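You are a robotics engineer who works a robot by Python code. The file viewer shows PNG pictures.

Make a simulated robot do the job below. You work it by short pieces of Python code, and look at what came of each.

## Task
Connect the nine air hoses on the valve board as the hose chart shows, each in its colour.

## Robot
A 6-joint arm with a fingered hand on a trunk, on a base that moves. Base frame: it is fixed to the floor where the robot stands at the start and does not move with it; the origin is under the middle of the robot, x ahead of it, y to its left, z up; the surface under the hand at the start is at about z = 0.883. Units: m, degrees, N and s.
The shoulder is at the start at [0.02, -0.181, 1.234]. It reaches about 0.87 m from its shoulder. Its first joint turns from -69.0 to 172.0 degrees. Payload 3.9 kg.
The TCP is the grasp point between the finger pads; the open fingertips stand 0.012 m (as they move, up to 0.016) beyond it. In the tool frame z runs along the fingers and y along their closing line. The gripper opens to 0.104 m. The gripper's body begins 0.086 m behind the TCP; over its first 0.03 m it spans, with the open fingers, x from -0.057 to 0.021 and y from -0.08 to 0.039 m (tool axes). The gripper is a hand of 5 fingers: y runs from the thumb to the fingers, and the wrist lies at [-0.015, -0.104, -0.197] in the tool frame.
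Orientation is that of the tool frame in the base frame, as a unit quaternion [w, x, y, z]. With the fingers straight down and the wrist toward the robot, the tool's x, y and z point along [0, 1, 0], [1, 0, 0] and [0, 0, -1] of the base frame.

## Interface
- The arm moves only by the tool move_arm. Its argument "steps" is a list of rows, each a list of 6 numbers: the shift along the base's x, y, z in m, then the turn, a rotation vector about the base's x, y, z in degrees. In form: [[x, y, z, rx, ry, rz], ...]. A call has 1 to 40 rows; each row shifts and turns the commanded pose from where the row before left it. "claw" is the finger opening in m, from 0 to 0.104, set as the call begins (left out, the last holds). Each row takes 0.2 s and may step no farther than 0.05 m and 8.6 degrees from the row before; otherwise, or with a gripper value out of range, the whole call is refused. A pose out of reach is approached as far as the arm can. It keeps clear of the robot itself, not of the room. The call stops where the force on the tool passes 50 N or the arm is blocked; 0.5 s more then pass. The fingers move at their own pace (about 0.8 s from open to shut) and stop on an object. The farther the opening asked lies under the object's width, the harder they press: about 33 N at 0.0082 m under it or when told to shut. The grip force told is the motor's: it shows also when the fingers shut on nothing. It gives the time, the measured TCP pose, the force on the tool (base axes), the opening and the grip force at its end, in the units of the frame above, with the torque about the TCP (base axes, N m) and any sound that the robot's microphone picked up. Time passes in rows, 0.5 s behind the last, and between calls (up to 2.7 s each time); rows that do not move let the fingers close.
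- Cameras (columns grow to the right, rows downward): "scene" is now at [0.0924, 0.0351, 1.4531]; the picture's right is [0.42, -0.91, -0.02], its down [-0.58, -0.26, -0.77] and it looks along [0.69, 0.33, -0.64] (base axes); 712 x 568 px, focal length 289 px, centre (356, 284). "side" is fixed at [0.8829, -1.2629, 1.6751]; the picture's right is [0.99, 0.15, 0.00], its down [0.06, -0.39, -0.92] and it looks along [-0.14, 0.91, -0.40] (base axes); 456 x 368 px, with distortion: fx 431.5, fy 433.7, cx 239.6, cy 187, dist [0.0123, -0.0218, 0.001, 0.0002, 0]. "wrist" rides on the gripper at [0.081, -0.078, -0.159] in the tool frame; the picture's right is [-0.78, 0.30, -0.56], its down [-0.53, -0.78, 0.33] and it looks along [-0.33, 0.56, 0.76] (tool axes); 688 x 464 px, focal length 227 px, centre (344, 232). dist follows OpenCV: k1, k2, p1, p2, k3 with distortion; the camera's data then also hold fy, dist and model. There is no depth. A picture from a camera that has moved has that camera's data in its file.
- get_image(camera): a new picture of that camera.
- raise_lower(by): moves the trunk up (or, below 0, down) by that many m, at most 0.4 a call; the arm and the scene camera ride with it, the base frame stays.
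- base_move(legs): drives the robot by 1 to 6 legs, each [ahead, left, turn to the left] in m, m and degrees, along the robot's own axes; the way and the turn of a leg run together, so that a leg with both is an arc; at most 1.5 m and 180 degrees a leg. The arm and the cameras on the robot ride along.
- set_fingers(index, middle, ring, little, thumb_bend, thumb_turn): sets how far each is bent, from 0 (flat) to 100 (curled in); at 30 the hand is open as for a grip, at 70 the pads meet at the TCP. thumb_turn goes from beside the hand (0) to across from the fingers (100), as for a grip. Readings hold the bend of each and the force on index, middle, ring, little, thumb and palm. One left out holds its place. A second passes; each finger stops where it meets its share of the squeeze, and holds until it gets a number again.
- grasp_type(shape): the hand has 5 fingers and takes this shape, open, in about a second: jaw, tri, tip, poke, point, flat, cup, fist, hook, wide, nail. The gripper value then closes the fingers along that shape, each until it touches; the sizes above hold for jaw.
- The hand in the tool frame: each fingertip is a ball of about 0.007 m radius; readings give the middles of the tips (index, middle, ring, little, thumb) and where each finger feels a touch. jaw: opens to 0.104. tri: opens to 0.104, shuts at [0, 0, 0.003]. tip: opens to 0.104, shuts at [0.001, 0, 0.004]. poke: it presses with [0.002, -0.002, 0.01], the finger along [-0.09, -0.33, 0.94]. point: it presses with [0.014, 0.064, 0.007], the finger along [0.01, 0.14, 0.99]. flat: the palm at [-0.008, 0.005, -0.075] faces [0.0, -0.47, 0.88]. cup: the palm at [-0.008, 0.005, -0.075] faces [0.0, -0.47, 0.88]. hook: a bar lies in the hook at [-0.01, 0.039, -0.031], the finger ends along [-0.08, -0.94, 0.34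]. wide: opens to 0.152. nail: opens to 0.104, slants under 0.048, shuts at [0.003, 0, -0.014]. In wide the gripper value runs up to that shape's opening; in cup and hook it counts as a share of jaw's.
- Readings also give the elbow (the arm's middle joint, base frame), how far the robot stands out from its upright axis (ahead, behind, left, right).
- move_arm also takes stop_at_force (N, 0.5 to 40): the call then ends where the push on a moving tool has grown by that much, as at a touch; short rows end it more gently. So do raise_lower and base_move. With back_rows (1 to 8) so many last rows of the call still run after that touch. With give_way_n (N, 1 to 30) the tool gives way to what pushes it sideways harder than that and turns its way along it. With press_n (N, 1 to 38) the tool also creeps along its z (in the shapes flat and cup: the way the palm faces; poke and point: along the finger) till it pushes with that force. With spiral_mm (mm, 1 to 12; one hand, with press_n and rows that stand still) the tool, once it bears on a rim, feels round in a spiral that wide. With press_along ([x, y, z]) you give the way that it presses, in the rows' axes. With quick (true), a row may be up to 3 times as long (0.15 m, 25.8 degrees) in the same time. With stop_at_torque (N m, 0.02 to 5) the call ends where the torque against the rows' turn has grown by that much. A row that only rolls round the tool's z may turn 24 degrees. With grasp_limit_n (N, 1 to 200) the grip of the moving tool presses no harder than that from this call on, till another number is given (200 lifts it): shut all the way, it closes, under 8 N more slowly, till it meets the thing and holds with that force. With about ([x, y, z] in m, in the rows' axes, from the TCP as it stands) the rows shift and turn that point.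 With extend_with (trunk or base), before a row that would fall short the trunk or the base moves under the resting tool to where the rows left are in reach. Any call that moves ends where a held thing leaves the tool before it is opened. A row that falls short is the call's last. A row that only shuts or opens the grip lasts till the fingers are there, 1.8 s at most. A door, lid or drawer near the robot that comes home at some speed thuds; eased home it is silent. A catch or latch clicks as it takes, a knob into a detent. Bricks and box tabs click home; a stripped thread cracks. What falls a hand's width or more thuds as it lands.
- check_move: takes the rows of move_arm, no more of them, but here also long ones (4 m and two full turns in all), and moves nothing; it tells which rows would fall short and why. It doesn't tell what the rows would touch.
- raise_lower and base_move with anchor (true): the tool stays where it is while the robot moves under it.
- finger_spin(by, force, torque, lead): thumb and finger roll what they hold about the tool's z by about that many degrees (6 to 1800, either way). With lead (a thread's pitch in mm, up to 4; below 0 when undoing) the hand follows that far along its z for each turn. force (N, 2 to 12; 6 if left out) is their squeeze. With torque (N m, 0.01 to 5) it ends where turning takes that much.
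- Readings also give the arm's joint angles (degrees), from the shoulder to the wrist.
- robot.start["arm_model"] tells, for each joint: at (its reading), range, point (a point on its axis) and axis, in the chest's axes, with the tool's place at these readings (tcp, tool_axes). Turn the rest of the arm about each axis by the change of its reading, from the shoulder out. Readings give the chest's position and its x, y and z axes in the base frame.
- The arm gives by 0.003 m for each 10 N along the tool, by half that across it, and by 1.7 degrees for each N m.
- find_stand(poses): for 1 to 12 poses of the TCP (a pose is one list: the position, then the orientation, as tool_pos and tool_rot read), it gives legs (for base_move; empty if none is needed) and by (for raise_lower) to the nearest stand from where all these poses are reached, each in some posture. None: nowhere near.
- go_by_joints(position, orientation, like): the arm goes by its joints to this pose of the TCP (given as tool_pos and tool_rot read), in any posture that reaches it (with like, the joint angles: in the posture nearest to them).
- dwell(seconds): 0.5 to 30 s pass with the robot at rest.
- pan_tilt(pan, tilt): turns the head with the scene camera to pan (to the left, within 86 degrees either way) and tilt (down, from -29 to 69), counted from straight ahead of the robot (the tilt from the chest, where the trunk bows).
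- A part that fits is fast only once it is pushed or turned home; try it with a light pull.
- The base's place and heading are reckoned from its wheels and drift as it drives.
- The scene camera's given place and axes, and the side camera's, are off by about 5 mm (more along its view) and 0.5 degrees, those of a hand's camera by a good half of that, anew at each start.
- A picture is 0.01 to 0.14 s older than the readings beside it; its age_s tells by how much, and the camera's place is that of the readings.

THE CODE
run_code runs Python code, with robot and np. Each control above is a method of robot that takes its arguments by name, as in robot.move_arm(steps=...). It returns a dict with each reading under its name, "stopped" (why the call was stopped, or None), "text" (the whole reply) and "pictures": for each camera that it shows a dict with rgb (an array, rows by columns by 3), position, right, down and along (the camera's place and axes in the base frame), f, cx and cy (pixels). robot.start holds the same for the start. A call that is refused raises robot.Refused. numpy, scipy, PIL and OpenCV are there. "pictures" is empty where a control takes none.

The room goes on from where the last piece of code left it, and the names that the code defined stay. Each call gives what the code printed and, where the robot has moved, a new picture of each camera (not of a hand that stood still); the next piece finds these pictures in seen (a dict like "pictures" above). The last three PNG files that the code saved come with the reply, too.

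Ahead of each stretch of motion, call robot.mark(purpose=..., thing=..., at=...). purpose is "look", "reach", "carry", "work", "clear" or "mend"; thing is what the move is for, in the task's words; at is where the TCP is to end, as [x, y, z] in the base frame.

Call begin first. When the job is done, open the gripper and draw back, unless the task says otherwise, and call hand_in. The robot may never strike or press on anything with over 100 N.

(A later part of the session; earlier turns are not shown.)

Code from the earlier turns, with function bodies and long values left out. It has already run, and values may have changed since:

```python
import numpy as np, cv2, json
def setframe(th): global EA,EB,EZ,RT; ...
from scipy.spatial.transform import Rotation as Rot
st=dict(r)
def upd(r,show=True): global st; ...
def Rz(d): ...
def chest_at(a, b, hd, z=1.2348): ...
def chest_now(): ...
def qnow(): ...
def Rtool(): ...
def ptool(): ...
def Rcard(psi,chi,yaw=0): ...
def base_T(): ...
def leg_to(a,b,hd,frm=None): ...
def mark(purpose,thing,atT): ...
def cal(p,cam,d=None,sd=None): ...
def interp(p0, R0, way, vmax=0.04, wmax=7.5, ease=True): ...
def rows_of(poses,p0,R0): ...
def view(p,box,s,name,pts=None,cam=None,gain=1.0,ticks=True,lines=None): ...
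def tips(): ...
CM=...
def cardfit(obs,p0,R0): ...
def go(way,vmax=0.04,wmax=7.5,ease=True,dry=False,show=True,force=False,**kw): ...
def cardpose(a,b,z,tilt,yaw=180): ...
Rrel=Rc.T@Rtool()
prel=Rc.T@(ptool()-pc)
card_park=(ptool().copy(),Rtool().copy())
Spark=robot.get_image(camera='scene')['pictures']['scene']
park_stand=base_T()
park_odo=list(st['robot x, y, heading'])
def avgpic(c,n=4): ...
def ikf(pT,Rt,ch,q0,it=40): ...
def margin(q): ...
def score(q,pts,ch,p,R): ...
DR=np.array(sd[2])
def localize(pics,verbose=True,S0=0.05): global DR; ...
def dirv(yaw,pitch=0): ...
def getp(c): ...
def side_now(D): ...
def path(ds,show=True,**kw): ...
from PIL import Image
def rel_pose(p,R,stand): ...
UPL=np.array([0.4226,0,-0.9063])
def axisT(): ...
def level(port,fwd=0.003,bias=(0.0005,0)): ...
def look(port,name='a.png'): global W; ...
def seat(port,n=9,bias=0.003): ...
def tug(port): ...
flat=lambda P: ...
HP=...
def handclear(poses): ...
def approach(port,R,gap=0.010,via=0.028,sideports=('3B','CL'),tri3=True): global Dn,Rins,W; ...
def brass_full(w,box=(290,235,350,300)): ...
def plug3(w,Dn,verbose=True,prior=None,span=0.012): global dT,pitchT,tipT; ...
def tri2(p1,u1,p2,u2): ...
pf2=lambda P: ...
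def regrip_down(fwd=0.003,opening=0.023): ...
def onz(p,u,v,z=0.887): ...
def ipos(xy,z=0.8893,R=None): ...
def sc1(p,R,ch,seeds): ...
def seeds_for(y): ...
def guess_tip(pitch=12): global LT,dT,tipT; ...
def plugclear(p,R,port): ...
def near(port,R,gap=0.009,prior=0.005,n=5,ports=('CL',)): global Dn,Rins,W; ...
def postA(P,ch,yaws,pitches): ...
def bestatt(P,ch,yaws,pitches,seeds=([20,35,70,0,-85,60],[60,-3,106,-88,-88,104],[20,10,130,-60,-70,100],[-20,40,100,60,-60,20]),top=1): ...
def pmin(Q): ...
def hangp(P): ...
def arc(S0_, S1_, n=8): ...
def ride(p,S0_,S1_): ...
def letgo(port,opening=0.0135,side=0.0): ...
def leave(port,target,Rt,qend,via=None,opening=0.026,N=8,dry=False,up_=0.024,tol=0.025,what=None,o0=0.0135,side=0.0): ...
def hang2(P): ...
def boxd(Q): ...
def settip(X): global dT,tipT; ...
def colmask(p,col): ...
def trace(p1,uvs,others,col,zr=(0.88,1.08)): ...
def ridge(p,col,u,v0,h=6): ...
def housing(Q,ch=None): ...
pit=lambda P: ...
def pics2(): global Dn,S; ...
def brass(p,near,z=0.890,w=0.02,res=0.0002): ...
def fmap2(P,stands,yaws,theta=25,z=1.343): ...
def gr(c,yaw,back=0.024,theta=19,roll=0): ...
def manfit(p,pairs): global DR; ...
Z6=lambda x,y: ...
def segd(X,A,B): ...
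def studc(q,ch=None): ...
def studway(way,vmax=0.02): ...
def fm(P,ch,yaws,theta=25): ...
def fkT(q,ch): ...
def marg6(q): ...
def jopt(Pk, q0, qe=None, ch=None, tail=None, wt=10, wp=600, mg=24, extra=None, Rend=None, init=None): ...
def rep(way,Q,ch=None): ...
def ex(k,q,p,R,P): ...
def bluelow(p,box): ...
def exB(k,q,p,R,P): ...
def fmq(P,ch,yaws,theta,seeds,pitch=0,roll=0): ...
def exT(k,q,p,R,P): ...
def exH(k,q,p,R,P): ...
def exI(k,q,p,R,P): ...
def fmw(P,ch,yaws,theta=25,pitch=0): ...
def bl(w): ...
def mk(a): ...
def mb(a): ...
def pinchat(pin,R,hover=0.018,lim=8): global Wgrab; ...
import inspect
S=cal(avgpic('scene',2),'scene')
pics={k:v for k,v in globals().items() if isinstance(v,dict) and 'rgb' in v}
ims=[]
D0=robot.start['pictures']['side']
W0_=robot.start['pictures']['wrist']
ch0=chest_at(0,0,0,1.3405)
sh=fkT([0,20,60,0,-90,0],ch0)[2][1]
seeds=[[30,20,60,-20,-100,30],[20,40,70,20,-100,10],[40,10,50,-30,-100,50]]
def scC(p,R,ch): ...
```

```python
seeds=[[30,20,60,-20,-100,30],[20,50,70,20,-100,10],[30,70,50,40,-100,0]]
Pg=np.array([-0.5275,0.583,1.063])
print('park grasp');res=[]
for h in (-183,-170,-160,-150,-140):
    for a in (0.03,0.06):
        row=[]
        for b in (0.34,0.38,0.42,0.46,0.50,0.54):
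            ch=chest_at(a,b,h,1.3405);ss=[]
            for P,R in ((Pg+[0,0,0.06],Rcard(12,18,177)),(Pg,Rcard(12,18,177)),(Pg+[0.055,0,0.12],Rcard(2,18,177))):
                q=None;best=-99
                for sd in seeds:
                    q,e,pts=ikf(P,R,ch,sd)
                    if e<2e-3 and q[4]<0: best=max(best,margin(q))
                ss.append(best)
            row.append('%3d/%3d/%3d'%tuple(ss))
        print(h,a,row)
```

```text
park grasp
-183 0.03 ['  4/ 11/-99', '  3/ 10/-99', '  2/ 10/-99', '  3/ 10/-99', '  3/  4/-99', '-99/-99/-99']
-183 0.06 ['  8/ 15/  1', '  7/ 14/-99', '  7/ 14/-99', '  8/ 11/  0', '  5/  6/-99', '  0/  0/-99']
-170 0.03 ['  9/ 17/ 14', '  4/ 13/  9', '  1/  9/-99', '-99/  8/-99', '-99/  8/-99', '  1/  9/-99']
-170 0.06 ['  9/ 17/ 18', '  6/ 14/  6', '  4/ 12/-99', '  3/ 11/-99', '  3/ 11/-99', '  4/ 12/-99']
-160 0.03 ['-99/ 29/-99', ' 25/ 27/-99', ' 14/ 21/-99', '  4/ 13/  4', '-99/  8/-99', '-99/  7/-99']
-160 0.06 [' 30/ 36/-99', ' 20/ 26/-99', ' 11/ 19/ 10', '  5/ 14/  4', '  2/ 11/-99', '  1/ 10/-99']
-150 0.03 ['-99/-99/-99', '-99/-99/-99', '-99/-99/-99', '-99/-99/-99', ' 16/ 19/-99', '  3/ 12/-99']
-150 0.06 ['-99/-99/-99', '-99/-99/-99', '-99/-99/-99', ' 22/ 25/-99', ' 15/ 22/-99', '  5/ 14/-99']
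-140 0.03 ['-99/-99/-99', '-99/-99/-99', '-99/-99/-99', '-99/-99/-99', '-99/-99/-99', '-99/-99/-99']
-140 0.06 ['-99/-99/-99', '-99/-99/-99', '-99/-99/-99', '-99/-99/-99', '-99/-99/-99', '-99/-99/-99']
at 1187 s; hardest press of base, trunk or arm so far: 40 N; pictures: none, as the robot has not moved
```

```python
def bq(P,R,ch):
    best=(-99,None)
    for sd in seeds+[[10,40,90,20,-100,20]]:
        q,e,pts=ikf(P,R,ch,sd)
        if e<2e-3 and q[4]<0 and margin(q)>best[0]: best=(round(margin(q)),q.round().astype(int).tolist())
    return best
for S_ in [(0.06,0.36,-168),(0.06,0.34,-164),(0.07,0.38,-162),(0.07,0.32,-172)]:
    ch=chest_at(*S_,1.3405);print(S_)
    for d,psi in (((0,0,0.07),12),((0,0,0),14),((0.055,0,0.027),2),((0.055,0,0.08),0),((0.055,0,0.13),0),((0.03,0,0.13),0)):
        print('  ',d,psi,bq(Pg+d,Rcard(psi,18,177),ch))
```

```text
(0.06, 0.36, -168)
   (0, 0, 0.07) 12 (8, [36, 31, 102, 41, -107, 34])
   (0, 0, 0) 14 (15, [30, 29, 99, 38, -100, 31])
   (0.055, 0, 0.027) 2 (21, [11, 45, 123, 44, -85, 46])
   (0.055, 0, 0.08) 0 (18, [15, 51, 126, 49, -87, 50])
   (0.055, 0, 0.13) 0 (18, [24, 52, 126, 54, -95, 51])
   (0.03, 0, 0.13) 0 (15, [30, 43, 120, 48, -100, 44])
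(0.06, 0.34, -164)
   (0, 0, 0.07) 12 (16, [28, 47, 106, 53, -99, 41])
   (0, 0, 0) 14 (22, [22, 43, 102, 49, -93, 37])
   (0.055, 0, 0.027) 2 (-99, None)
   (0.055, 0, 0.08) 0 (-99, None)
   (0.055, 0, 0.13) 0 (-99, None)
   (0.03, 0, 0.13) 0 (-99, None)
(0.07, 0.38, -162)
   (0, 0, 0.07) 12 (13, [30, 42, 106, 48, -102, 42])
   (0, 0, 0) 14 (20, [24, 39, 102, 44, -95, 39])
   (0.055, 0, 0.027) 2 (18, [-3, 66, 126, 49, -68, 63])
   (0.055, 0, 0.08) 0 (-99, None)
   (0.055, 0, 0.13) 0 (-99, None)
   (0.03, 0, 0.13) 0 (20, [19, 62, 124, 56, -86, 57])
(0.07, 0.32, -172)
   (0, 0, 0.07) 12 (9, [42, 28, 93, 38, -106, 25])
   (0, 0, 0) 14 (16, [36, 27, 89, 36, -99, 22])
   (0.055, 0, 0.027) 2 (28, [17, 41, 115, 45, -87, 36])
   (0.055, 0, 0.08) 0 (25, [22, 45, 118, 49, -90, 40])
   (0.055, 0, 0.13) 0 (17, [30, 45, 119, 52, -98, 41])
   (0.03, 0, 0.13) 0 (14, [35, 38, 112, 47, -101, 35])
at 1187 s; hardest press of base, trunk or arm so far: 40 N; pictures: none, as the robot has not moved
```

```python
S6_=(0.065,0.34,-170)
ch=chest_now();pA=ptool();RA=Rtool();p2=pA+[-0.012,0,0]+RA@UPL*0.022;q2=ikf(p2,RA,ch,qnow())[0]
pt,Rt=rel_pose(Pg+[0.02,0,0.105],Rcard(2,18,177),S6_);print(pt,bq(pt,Rt,ch))
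qe=np.array(bq(pt,Rt,ch)[1],float)
Pk=[p2+[-0.03,0.002,0.018],p2+[-0.06,0.012,0.035],p2+[-0.085,0.03,0.05],pt+[0.005,-0.018,-0.005],pt]
way,Q=jopt(Pk,q2,qe,ch,tail=[(dirv(5,0),1)]+[None]*4,extra=lambda k,q,p,R,P: np.r_[exB(k,q,p,R,P),max((p+HP@R.T)[:,0].max()-0.80,0)*800],mg=14,Rend=Rt)
way=[fkT(q,ch)[:2] for q in Q];way[-1]=(pt,Rt);rep(way,Q)
way=[(p2,RA,0.02)]+way;print(go(way,dry=True))
```

```text
[0.707  0.6066 1.168 ] (14, [34, 35, 110, 43, -101, 35])
[0.79  0.546 1.123] axis yaw,pitch [15.  3.] z [ 0.43  0.22 -0.87] [  41.   14.   85.  -23. -103.   96.] m 12 body 0.142 stud 0.75 hand a 0.8
[0.76  0.556 1.141] axis yaw,pitch [38.  4.] z [ 0.35  0.34 -0.87] [  33.   19.  103.  -10. -102.   80.] m 13 body 0.146 stud 0.71 hand a 0.786
[0.735 0.574 1.156] axis yaw,pitch [61.  0.] z [ 0.21  0.37 -0.9 ] [  30.   25.  112.    7. -101.   64.] m 14 body 0.169 stud 0.67 hand a 0.782
[0.713 0.589 1.163] axis yaw,pitch [84. -6.] z [ 0.04  0.32 -0.95] [  30.   32.  115.   25. -102.   49.] m 13 body 0.196 stud 0.65 hand a 0.773
[0.707 0.607 1.168] axis yaw,pitch [105.  -7.] z [-0.11  0.29 -0.95] [  34.   35.  110.   43. -101.   35.] m 14 body 0.217 stud 0.64 hand a 0.771
rows 18 err 0.0 qmin [  30.   10.   56.  -33. -103.   35.] qmax [ 52.  35. 115.  43. -99. 114.] qend [  34.   35.  110.   43. -101.   35.] step 10.0 elbow minz 1.093 wrist max a,b 0.736 0.639
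    hand a<=0.835 (end 0.771) z>=1.096 b<=0.620 | cam a<=0.853
True
at 1187 s; hardest press of base, trunk or arm so far: 40 N; pictures: scene, wrist, side
```

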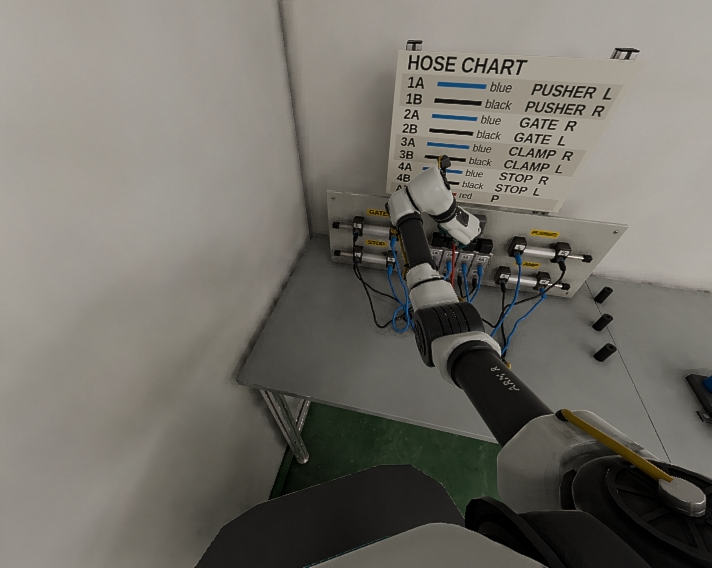

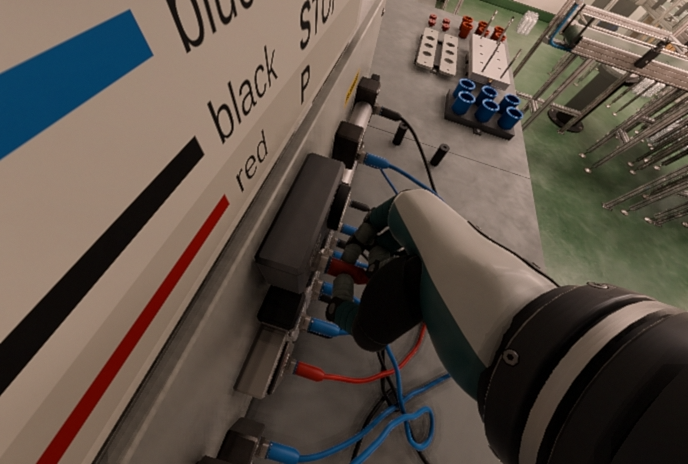

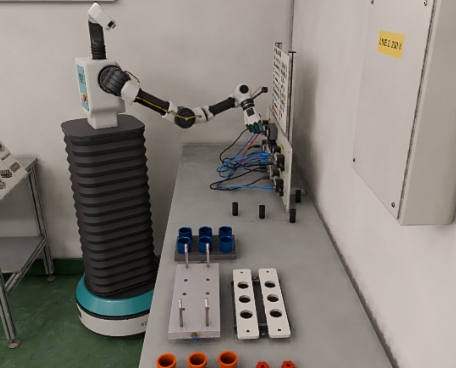

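```python
mark('clear','hose plug at AIR',pt)
r=path([[0.0015,-0.0007,0.0003],[0.0005,0,0]],claw=0.017,show=False);print('open',r['finger_gap'],r['finger forces'],(np.array(r['wrist_force'])@RT).round(1))
poses=interp(ptool(),Rtool(),way,vmax=0.04,wmax=8);rows=rows_of(poses,ptool(),Rtool())
r=upd(robot.move_arm(steps=rows));print(r.get('heard'))
S=cal(avgpic('scene',3),'scene');W=cal(avgpic('wrist',3),'wrist');localize([S,W],S0=0.008);Dn=side_now(avgpic('side',6))
view(S,(330,190,630,400),5,'a.png',gain=1.4);view(W,(0,0,688,464),2,'b.png',gain=1.8);view(Dn,(190,105,310,215),9,'c.png',gain=1.3);
```

```text
open 0.017 [0.0, 0.1, 0.1, 0.0, 0.1, 0.0] [-0.6 -0.4 -0.7]
t 1191.3 stop None T [0.7062 0.6072 1.1672] F [-0.0358 -0.5086 -1.    ] M [-0.0079 -0.0289 -0.01  ] gap 0.017 gf 0.0 ff [0.0, 0.0, 0.1, 0.1, 0.0, 0.1] q [34.6, 34.7, 0.0, 110.6, 42.2, -101.7, 35.0]
{"joints allow a turn about the tool's z of": [20.0, -90.0], 'hardest press of base, trunk or arm so far': '40 N', 'stops so far': 1}
None
drift [ 7.7 -3.5] -3.03 n 18 rms 0.15 base [ 0.088  0.664 27.665]
at 1191 s; hardest press of base, trunk or arm so far: 40 N; pictures: scene, wrist, side, a.png, b.png, c.png
```

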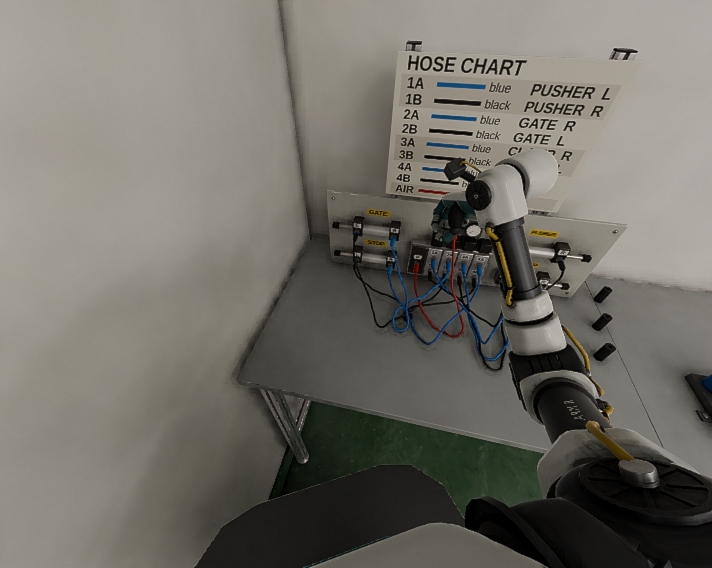

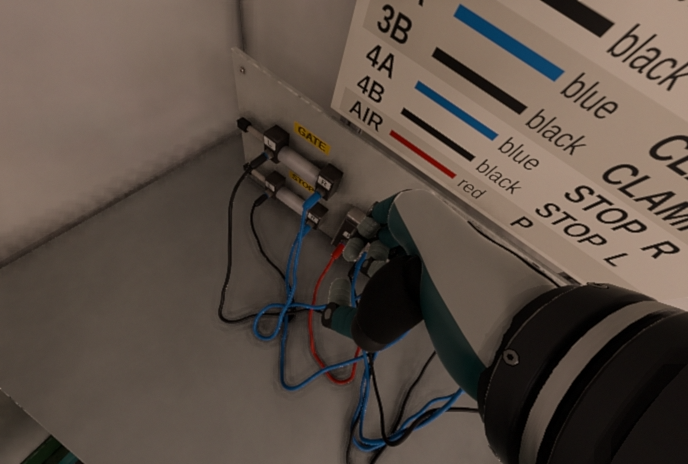

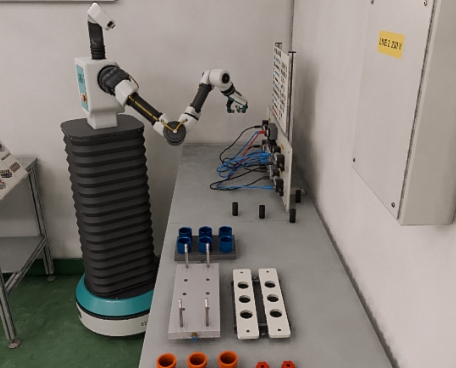

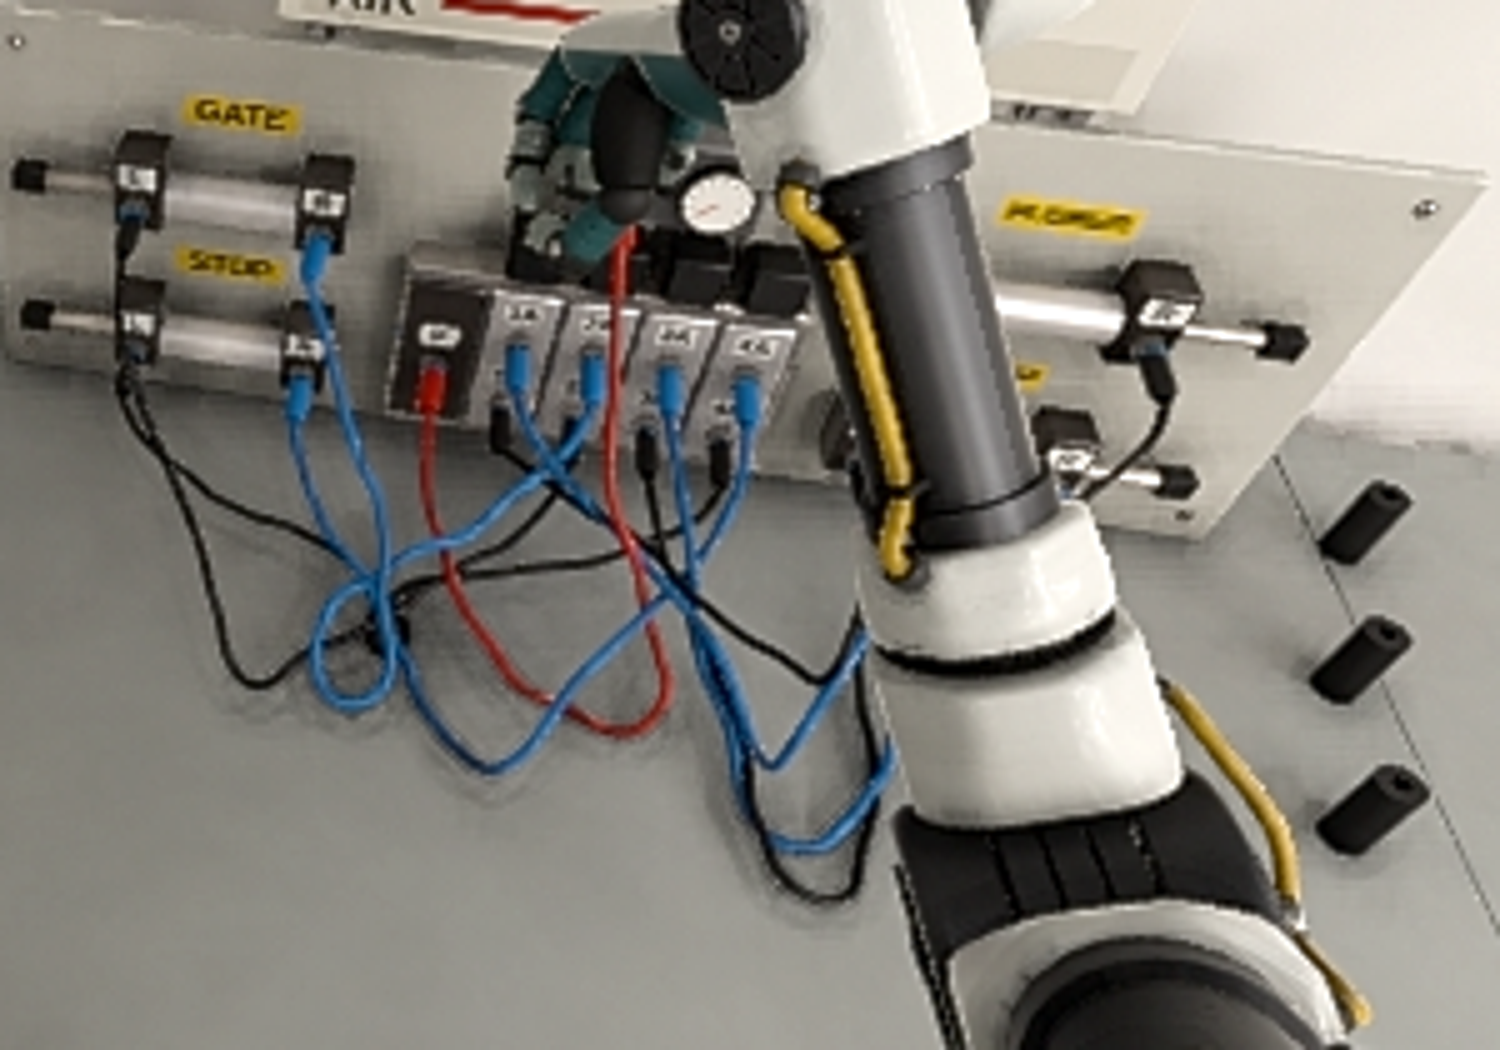

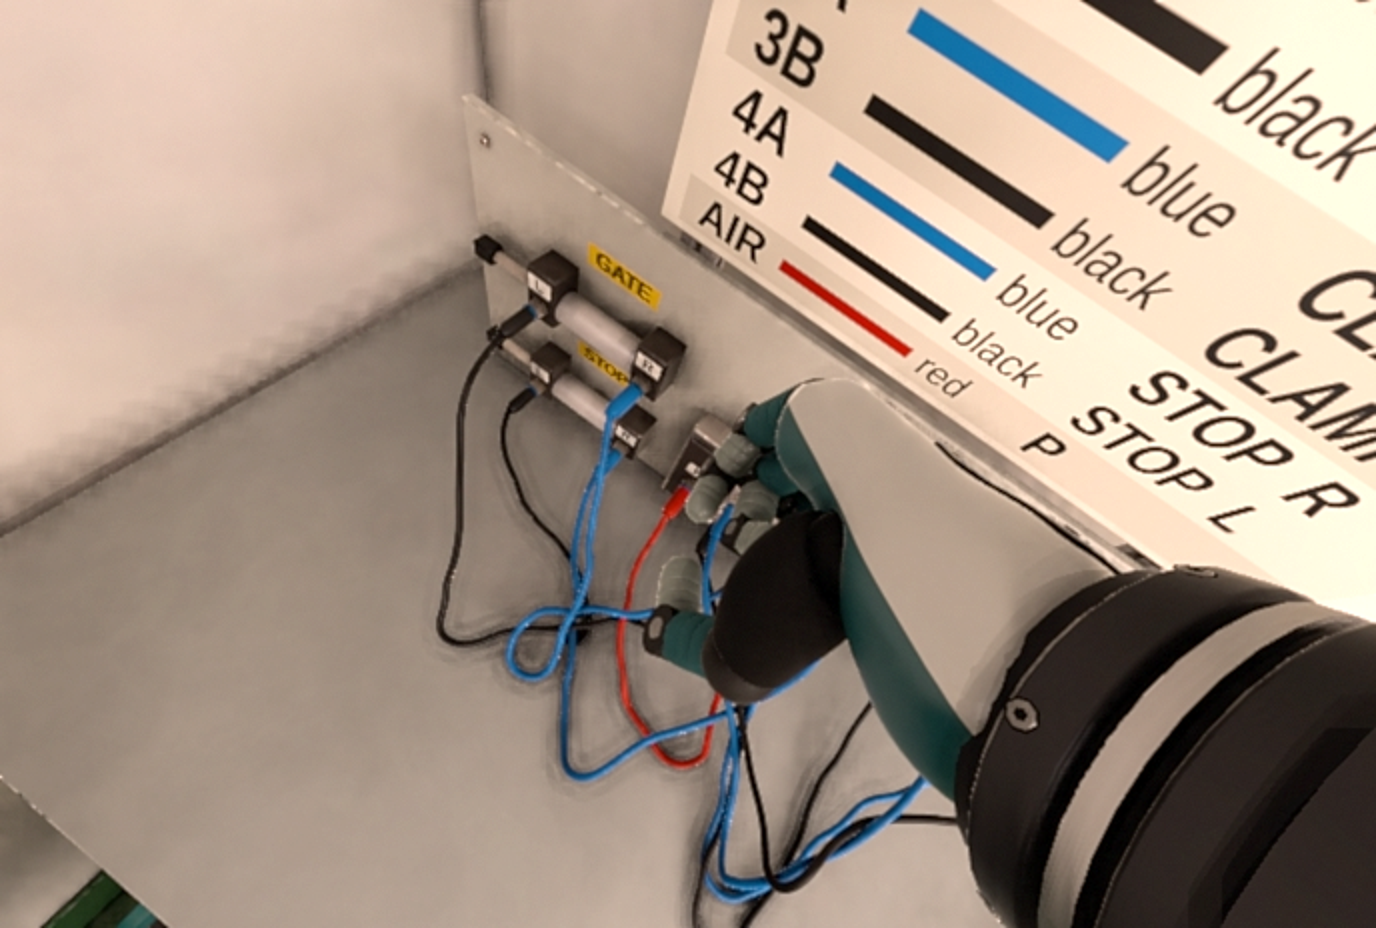

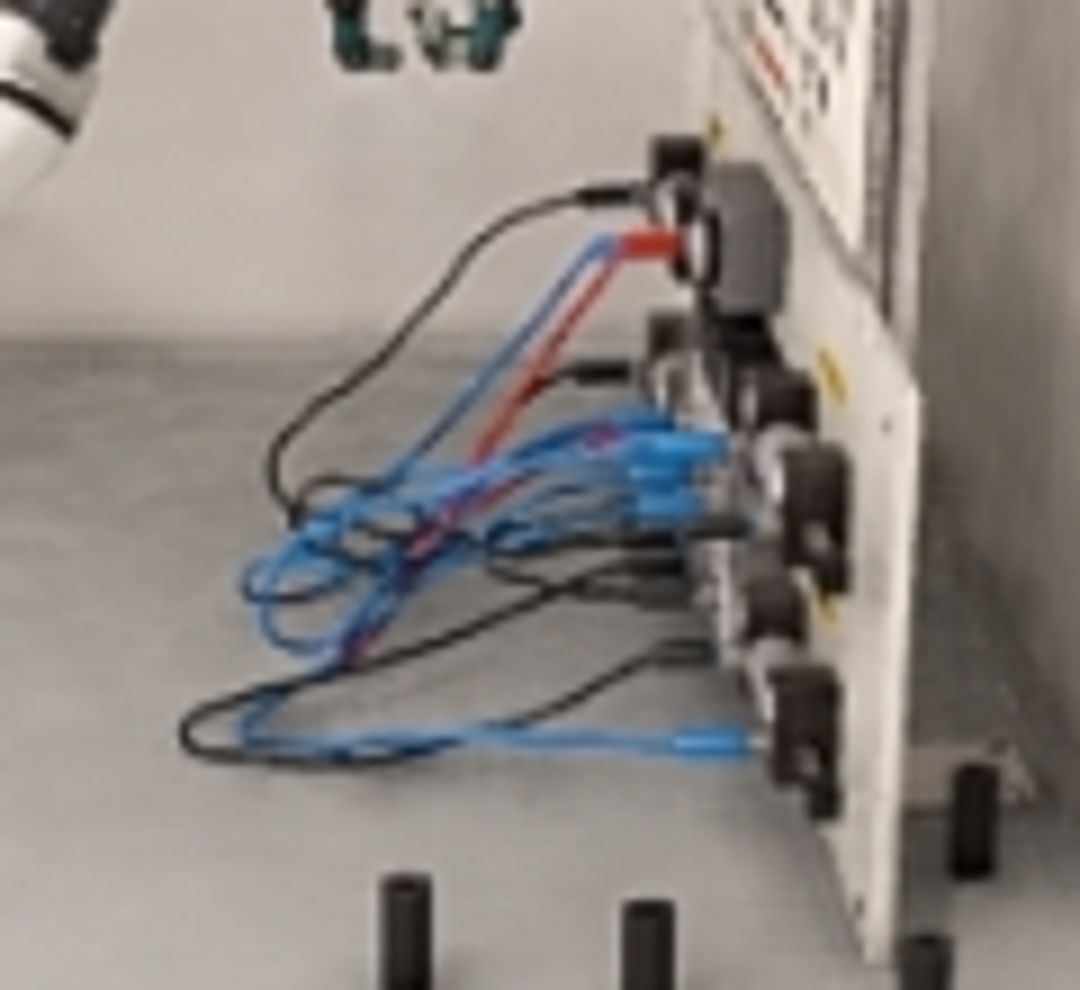

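```python
Sdone=S;Ddone=Dn;Wdone=W
B0=base_T();Sm=(0.05,0.53,-60)
P_=fkT(qnow(),chest_now())[2];el=P_[2];wr=P_[4]
def carried(X,s_,S0_=None):
    S0_=S0_ or B0;return np.r_[s_[0],s_[1],0]+Rz(s_[2]-S0_[2])@(np.array(X)-np.r_[S0_[0],S0_[1],0])
for A_,B_ in ((B0,Sm),(Sm,S6_)):
    print(leg_to(*B_,frm=A_))
    for s_ in arc(A_,B_): print(np.round(s_,3),'tcp',carried(ptool(),s_).round(2),'elbow',carried(el,s_).round(2))
```

```text
[0.0005884414867019173, -0.15368182130668026, -87.66512626140589]
[ 0.096  0.646 16.707] tcp [0.69 0.47 1.17] elbow [0.38 0.34 1.13]
[0.099 0.627 5.749] tcp [0.65 0.34 1.17] elbow [0.32 0.28 1.13]
[ 0.1    0.608 -5.209] tcp [0.59 0.22 1.17] elbow [0.25 0.22 1.13]
[  0.096   0.589 -16.167] tcp [0.5  0.12 1.17] elbow [0.17 0.18 1.13]
[  0.089   0.571 -27.126] tcp [0.4  0.03 1.17] elbow [0.08 0.16 1.13]
[  0.079   0.555 -38.084] tcp [ 0.28 -0.03  1.17] elbow [-0.    0.15  1.13]
[  0.066   0.541 -49.042] tcp [ 0.15 -0.07  1.17] elbow [-0.09  0.16  1.13]
[  0.05   0.53 -60.  ] tcp [ 0.02 -0.09  1.17] elbow [-0.18  0.18  1.13]
[0.19436368242727672, 0.11002833169712394, -110.0]
[  0.072   0.513 -73.75 ] tcp [-0.11 -0.08  1.17] elbow [-0.23  0.23  1.13]
[  0.09    0.491 -87.5  ] tcp [-0.23 -0.04  1.17] elbow [-0.27  0.29  1.13]
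[   0.101    0.466 -101.25 ] tcp [-0.33  0.02  1.17] elbow [-0.3   0.36  1.13]
[   0.107    0.439 -115.   ] tcp [-0.42  0.11  1.17] elbow [-0.31  0.43  1.13]
[   0.106    0.411 -128.75 ] tcp [-0.48  0.22  1.17] elbow [-0.3   0.5   1.13]
[   0.098    0.384 -142.5  ] tcp [-0.52  0.33  1.17] elbow [-0.27  0.57  1.13]
[   0.084    0.36  -156.25 ] tcp [-0.53  0.46  1.17] elbow [-0.23  0.62  1.13]
[   0.065    0.34  -170.   ] tcp [-0.51  0.58  1.17] elbow [-0.18  0.67  1.13]
at 1191 s; hardest press of base, trunk or arm so far: 40 N; pictures: none, as the robot has not moved
```

```python
Sm=(0.005,0.53,-60)
L1=leg_to(*Sm,frm=B0);L2=leg_to(*S6_,frm=Sm);print(L1,L2,max(s_[0] for s_ in arc(Sm,S6_)))
mark('reach','parked instruction card',Pg)
r=upd(robot.grasp_type(shape='jaw'),False);print(r['stopped'],r['finger_gap'])
r=upd(robot.base_move(legs=[L1,L2]));print(base_T(),r.get('heard'))
S=cal(avgpic('scene',3),'scene');W=cal(avgpic('wrist',3),'wrist')
```

```text
[-0.047154511223339766, -0.16752301194411706, -87.66512626140589] [0.17207746768888724, 0.15782127343556232, -110.0] 0.08983545951804973
None 0.0965
t 1201.3 stop None T [-0.4979  0.6257  1.1696] F [-0.3597  0.2016 -0.4   ] M [-0.0079 -0.0289  0.03  ] gap 0.0977 gf 0.0 ff [0.0, 0.1, 0.1, 0.0, 0.0, 0.0] q [34.4, 34.8, 0.0, 110.7, 42.2, -101.6, 35.2]
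{'hardest press of base, trunk or arm so far': '40 N', 'stops so far': 1, 'cut short': 'leg 2'}
(np.float64(0.049573578036535795), np.float64(0.34450727935775555), np.float64(-174.03487373859411)) None
at 1205 s; hardest press of base, trunk or arm so far: 40 N; pictures: scene, wrist, side
```

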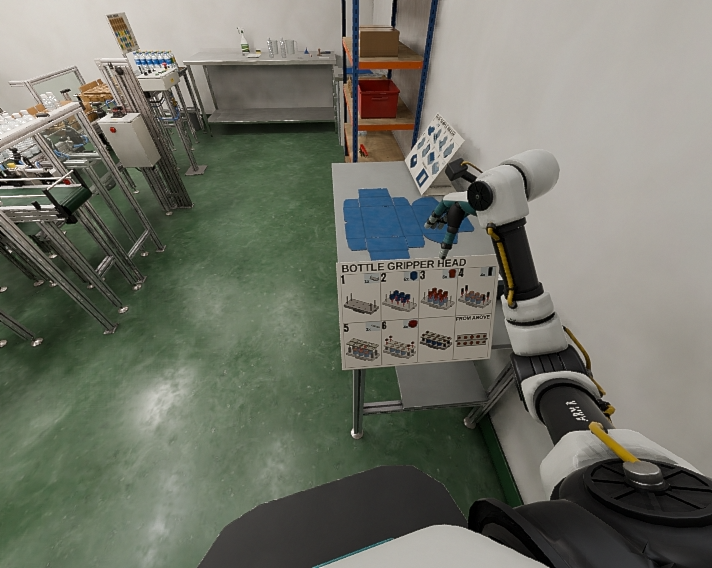

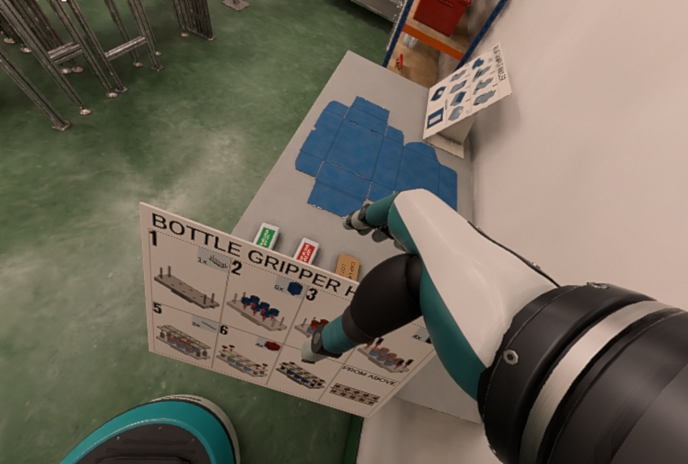

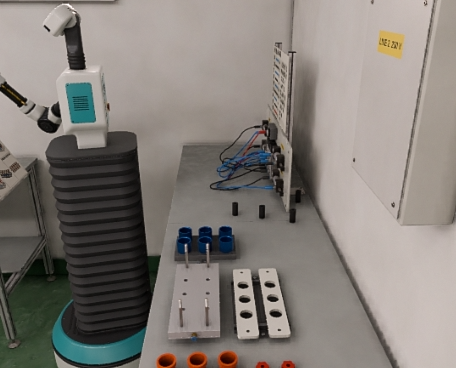

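```python
print(r['text'][:900])
view(S,(325,240,515,385),8,'a.png',gain=1.2);view(W,(120,180,460,440),4,'b.png',gain=1.4);
```

```text
time_s: 1201.3
tool_pos: [-0.6527, 0.476, 1.1696]
tool_rot: [0.091, 0.743, -0.65, 0.132]
wrist_force: [-0.4, 0.1, -0.4]
torque: [0.0, -0.03, 0.03]
finger_gap: 0.0977
grip_force: 0.0
shape: jaw
bend: [32.0, 30.0, 30.0, 33.0, 34.0, 97.0]
finger forces: [0.0, 0.1, 0.1, 0.0, 0.0, 0.0]
fingertips: [[0.0059, 0.055, 0.0043], [-0.0117, 0.0586, 0.0052], [-0.0278, 0.0601, 0.0007], [-0.0423, 0.0538, -0.0163], [-0.0001, -0.0589, 0.0014]]
joint angles: [34.4, 34.8, 0.0, 110.7, 42.2, -101.6, 35.2]
elbow: [-0.3539, 0.6282, 1.1325]
trunk travel left (down, up): [-0.444, 0.013]
robot x, y, heading: [-0.0506, 0.3485, -158.8]
stands out: [0.595, 0.304, 0.284, 0.446]
chest position: [-0.0182, 0.3645, 1.341]
chest axes: [[-0.9331, -0.3595, -0.0014], [0.3595, -0.9331, 0.0035], [-0.0026, 0.0028, 1.0]]
head pan, tilt: [-15.0, 45.0]
hardest press of base, trunk or arm so far: 40 N
stops so far: 1
cut short: leg
at 1205 s; hardest press of base, trunk or arm so far: 40 N; pictures: a.png, b.png
```

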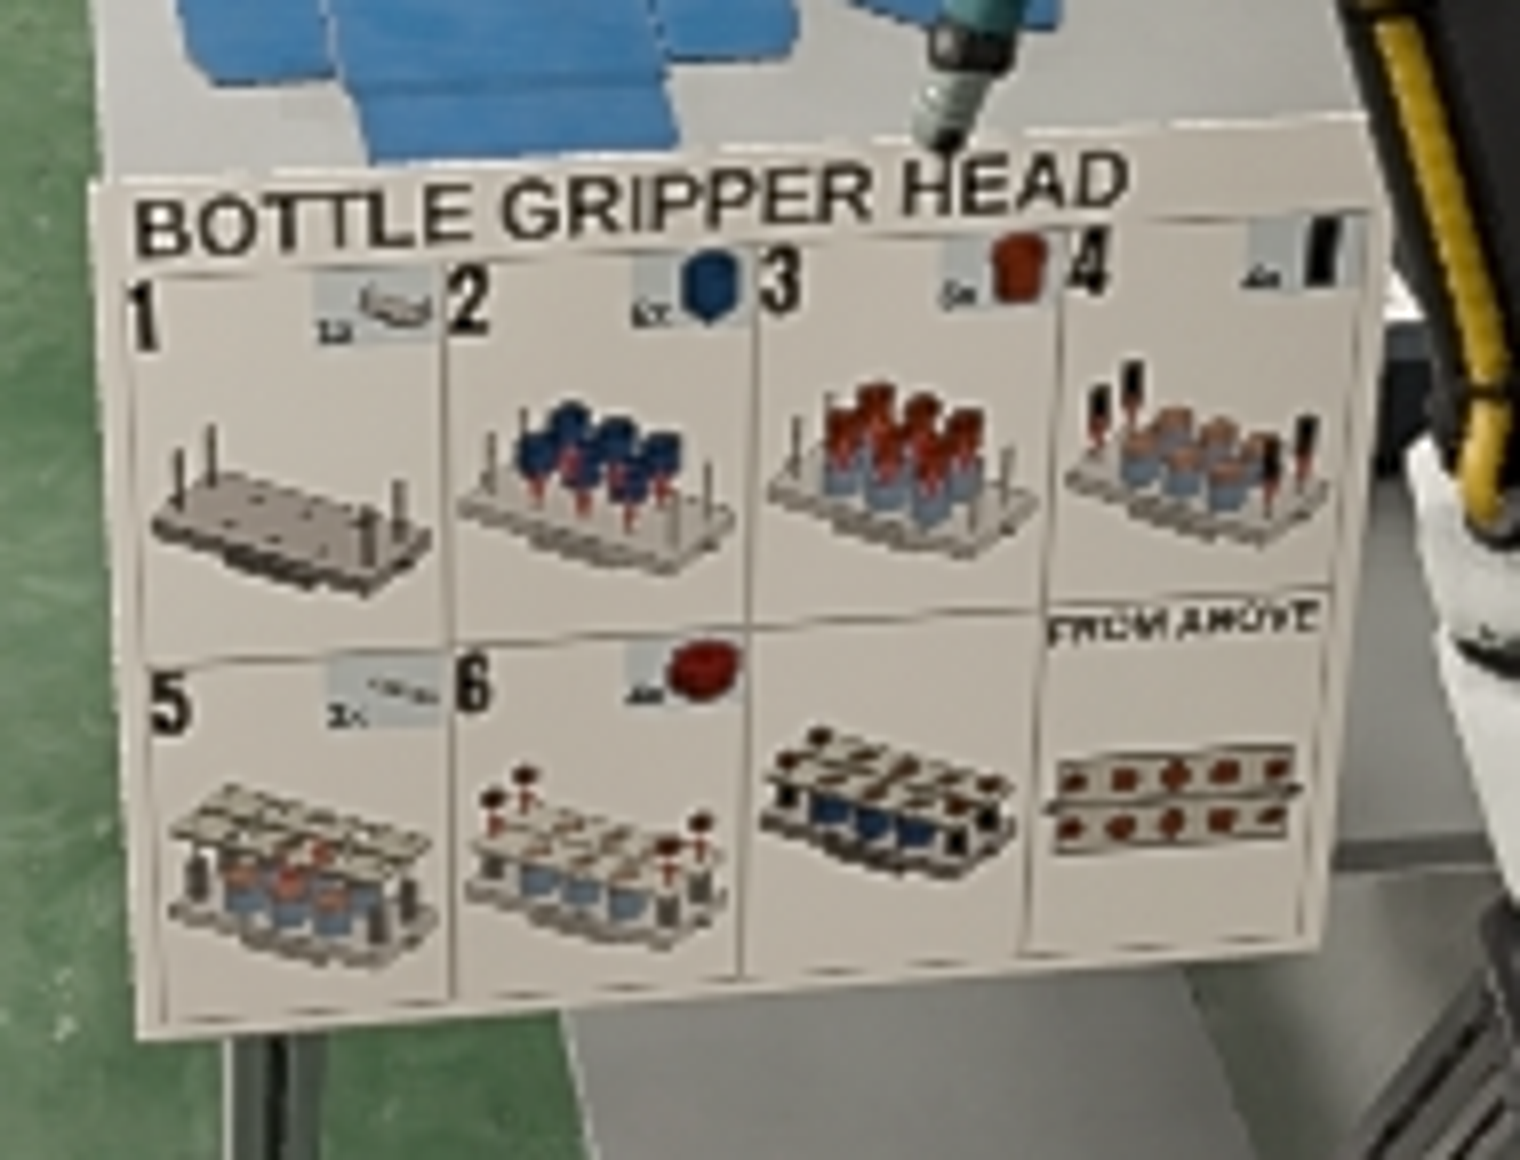

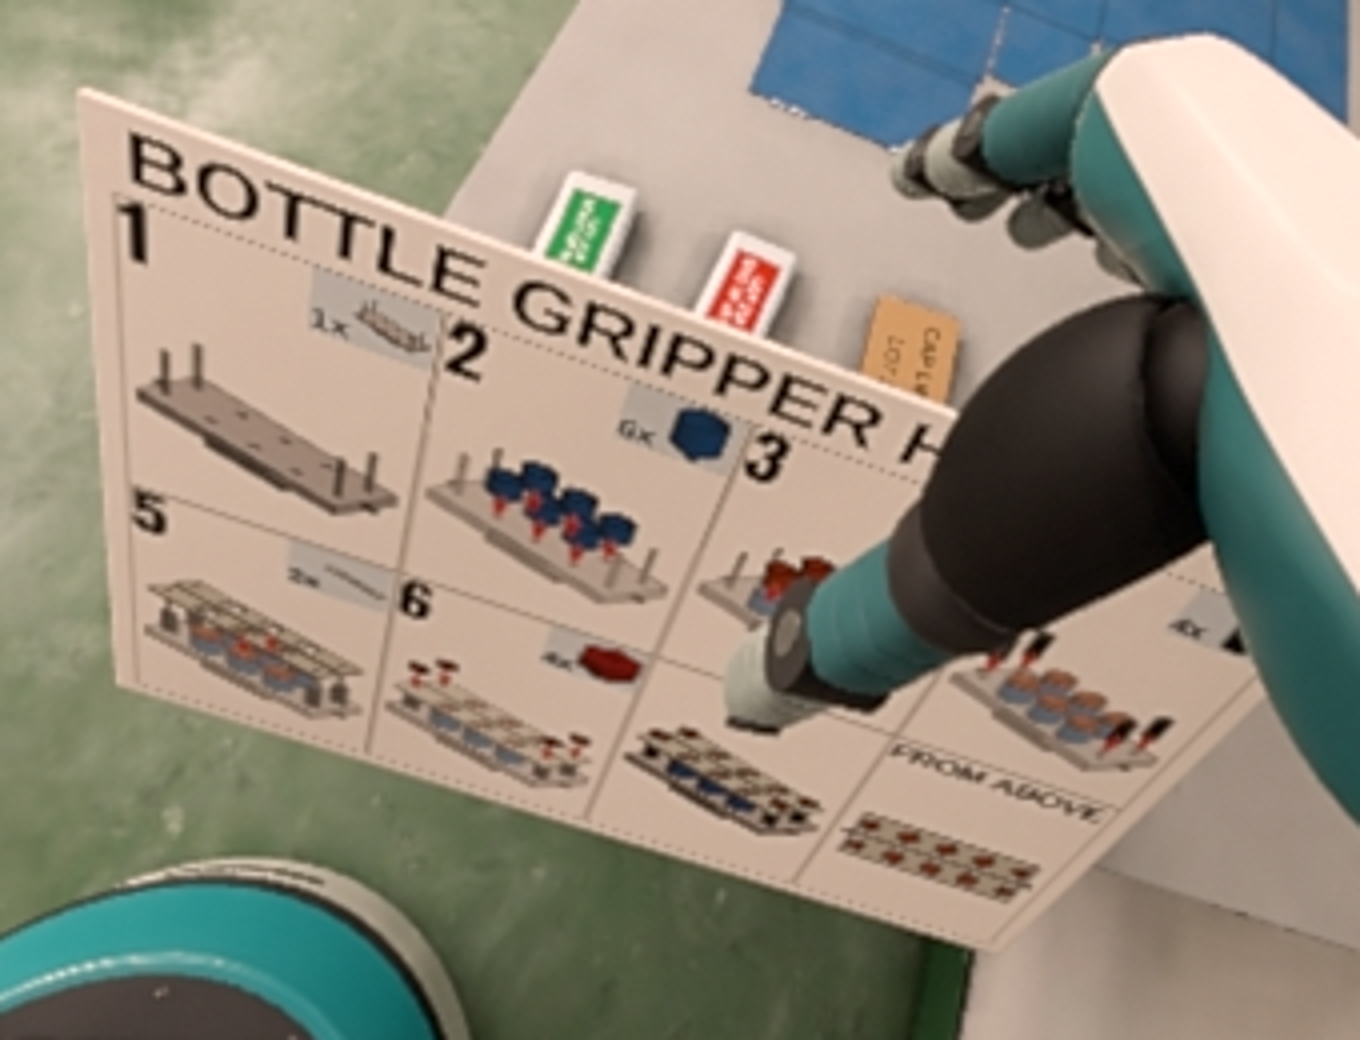

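```python
obs=[(S,'TL',336.25,262.9),(S,'BL',342.25,370.0),(S,'BR',490.0,358.5),(W,'TL',139.75,204),(W,'BL',149.25,351),(W,'BR',367.5,417.75)]
cp_,cR=cardfit(obs,[-0.385,0.58,0.82],Rz(177));print(cp_,Rot.from_matrix(cR).as_euler('ZYX',degrees=True))
top=cp_+cR@np.array([0.1515,0,0.261]);print('top centre',top,'tcp',ptool())
cyaw=Rot.from_matrix(cR).as_euler('ZYX',degrees=True)[0]
ch=chest_now()
for psi,chi in ((14,18),(20,18),(20,10),(14,10),(25,10),(14,0),(20,0)):
    Pg=cp_+cR@np.array([0.1515-0.5*0.02+0.0013,0,0.261-0.866*0.02])
    print(psi,chi,[bq(Pg+d,Rcard(psi+dp,chi,cyaw),ch) for d,dp in (((0,0,0),0),((0.055,0,0.027),-12),((0.055,0,0.13),-12))])
```

```text
res [-0.2 -0.1 -0.9 -0.3 -1.2  0.5  0.1  0.3 -0.2 -0.   1.5  0.2]
[-0.3793  0.5995  0.8222] [175.4997  -0.6828   0.518 ]
top centre [-0.527   0.6135  1.0849] tcp [-0.4979  0.6257  1.1696]
14 18 [(14, [36, 24, 91, 34, -101, 23]), (25, [19, 38, 117, 43, -90, 36]), (10, [34, 40, 118, 50, -105, 40])]
20 18 [(9, [41, 23, 85, 33, -106, 22]), (17, [24, 35, 113, 44, -98, 34]), (2, [39, 36, 114, 49, -113, 39])]
20 10 [(7, [43, 18, 84, 22, -108, 15]), (9, [27, 27, 112, 31, -106, 26]), (-99, None)]
14 10 [(11, [38, 19, 91, 23, -104, 17]), (15, [23, 29, 117, 30, -100, 27]), (0, [38, 30, 118, 35, -115, 30])]
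25 10 [(4, [46, 17, 77, 21, -111, 14]), (4, [31, 25, 108, 31, -111, 25]), (-99, None)]
14 0 [(9, [40, 13, 89, 9, -106, 8]), (9, [26, 18, 115, 13, -106, 15]), (-99, None)]
20 0 [(6, [44, 13, 82, 9, -109, 7]), (3, [30, 17, 110, 13, -112, 13]), (-99, None)]
at 1205 s; hardest press of base, trunk or arm so far: 40 N; pictures: none, as the robot has not moved
```

```python
cR=Rz(cyaw);cp_=np.array([top[0],top[1],1.083])-cR@np.array([0.1515,0,0.261])
Pg=cp_+cR@np.array([0.1515-0.5*0.021+0.0013,0.003,0.261-0.866*0.021]);Rg=Rcard(17,18,cyaw+5)
Pa=Pg+cR@np.array([0.008,0,0.045])
print(Pg,bq(Pg,Rg,ch),bq(Pa,Rcard(12,18,cyaw+5),ch))
way=[(Pa,Rcard(12,18,cyaw+5),0.015),(Pg,Rg)]
if go(way,dry=True):
    mark('reach','parked instruction card',Pg)
    r=go(way,vmax=0.025,claw=0.05,grasp_limit_n=200)
    tp=(tips()-cp_)@cR;print('tips in card frame',tp.round(3),'dist from panel',((tp[:,0]*0.866-(tp[:,2]-0.003)*0.5)).round(3))
    W=getp('wrist');view(W,(200,160,440,380),4,'a.png',gain=1.5)
```

```text
[-0.5181  0.6098  1.0648] (11, [39, 23, 87, 35, -104, 18]) (11, [41, 25, 91, 37, -104, 19])
rows 8 err 0.0 qmin [  35.   23.   87.   35. -104.   18.] qmax [  41.   34.  109.   42. -102.   34.] qend [  39.   23.   87.   35. -104.   18.] step 4.0 elbow minz 1.125 wrist max a,b -0.396 0.689
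    hand a<=-0.435 (end -0.473) z>=1.068 b<=0.715 | cam a<=-0.415
rows 8 err 0.0 qmin [  35.   23.   87.   35. -104.   18.] qmax [  41.   34.  109.   42. -102.   33.] qend [  39.   23.   87.   35. -104.   18.] step 4.0 elbow minz 1.125 wrist max a,b -0.397 0.689
    hand a<=-0.435 (end -0.473) z>=1.068 b<=0.715 | cam a<=-0.415
t 1209.9 stop None T [-0.5207  0.6089  1.0642] F [ 0.1055 -0.7542  0.5   ] M [-0.0018  0.0316 -0.01  ] gap 0.0489 gf 0.1 ff [0.0, 0.0, 0.0, 0.1, 0.1, 0.0] q [39.2, 23.2, 0.0, 87.3, 35.4, -104.0, 18.1]
{"joints allow a turn about the tool's z of": [40.0, -70.0], 'hardest press of base, trunk or arm so far': '40 N', 'stops so far': 1}
tips in card frame [[ 0.174  0.013  0.231]
 [ 0.174 -0.002  0.225]
 [ 0.176 -0.02   0.224]
 [ 0.181 -0.036  0.23 ]
 [ 0.113  0.002  0.249]] dist from panel [ 0.037  0.039  0.042  0.043 -0.025]
at 1210 s; hardest press of base, trunk or arm so far: 40 N; pictures: scene, wrist, side, a.png
```

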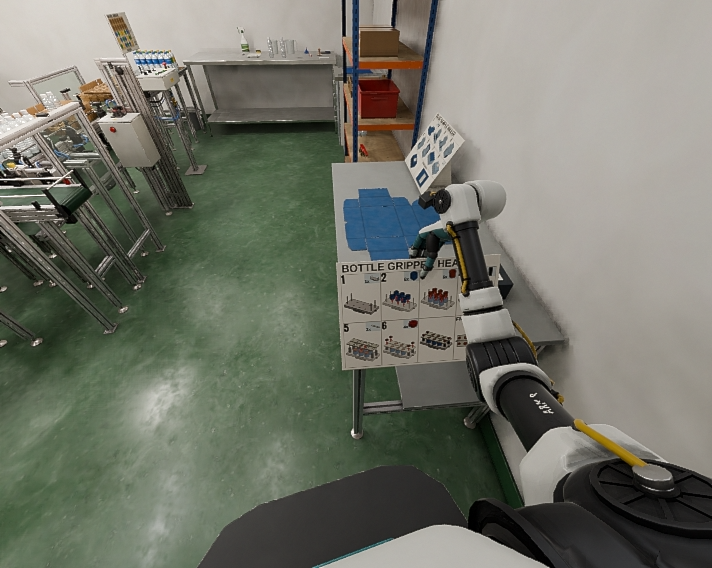

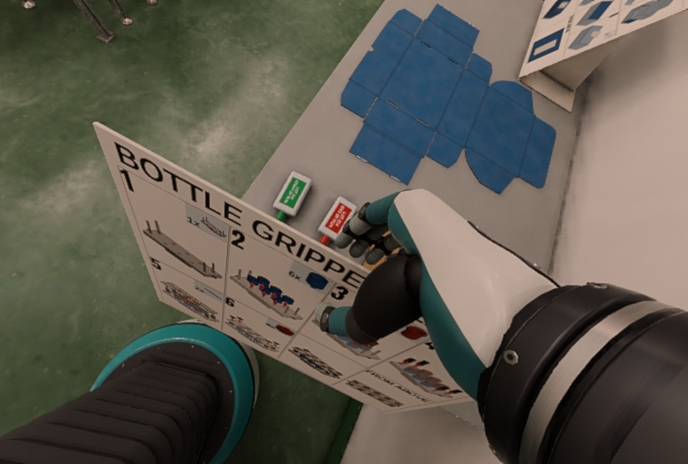

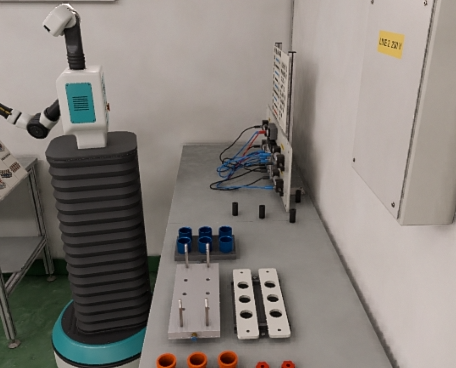

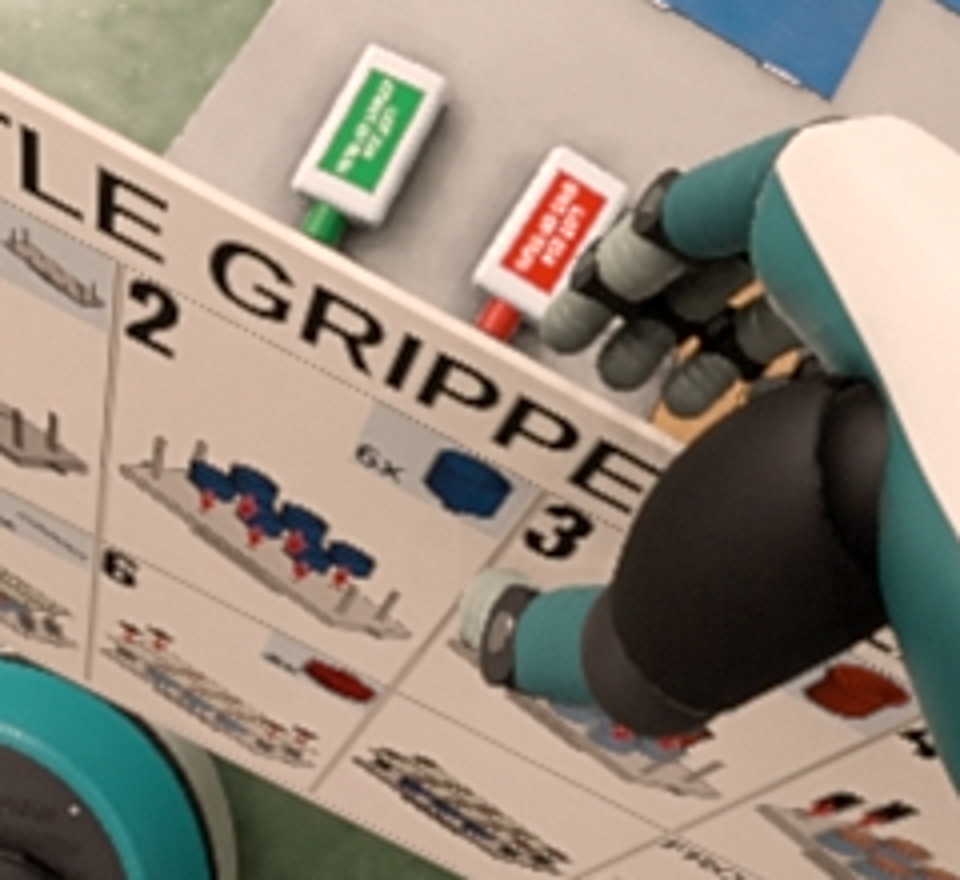

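```python
nrm=cR@np.array([0.866,0,-0.5])
r=path([-nrm*0.002]*2+[[0,0,0]]*4,claw=0,grasp_limit_n=200)
print(r.get('touch'));tp=(tips()-cp_)@cR;print('dist',((tp[:,0]*0.866-(tp[:,2]-0.003)*0.5)).round(3))
S=cal(avgpic('scene',2),'scene');W=cal(avgpic('wrist',2),'wrist')
view(S,(325,240,515,385),8,'a.png',gain=1.2);view(W,(80,100,480,440),3,'b.png',gain=1.4);
```

```text
t 1211.6 stop None T [-0.5179  0.609   1.0671] F [-0.6491  0.2804 -0.2   ] M [ 0.0096 -0.0026 -0.01  ] gap 0.0013 gf 0.0 ff [0.5, 0.0, 0.0, 0.1, 0.0, 0.1] q [38.7, 23.5, 0.0, 88.7, 35.8, -104.6, 18.8]
{'mean force': [0.09, -0.31, 0.0], 'touch': [[0.0071, 0.0021, 0.0025], None, None, None, None], "joints allow a turn about the tool's z of": [40.0, -70.0], 'hardest press of base, trunk or arm so far': '40 N', 'stops so far': 1}
[[0.0071, 0.0021, 0.0025], None, None, None, None]
dist [ 0.01   0.013  0.015  0.016 -0.007]
at 1212 s; hardest press of base, trunk or arm so far: 40 N; pictures: scene, wrist, side, a.png, b.png
```

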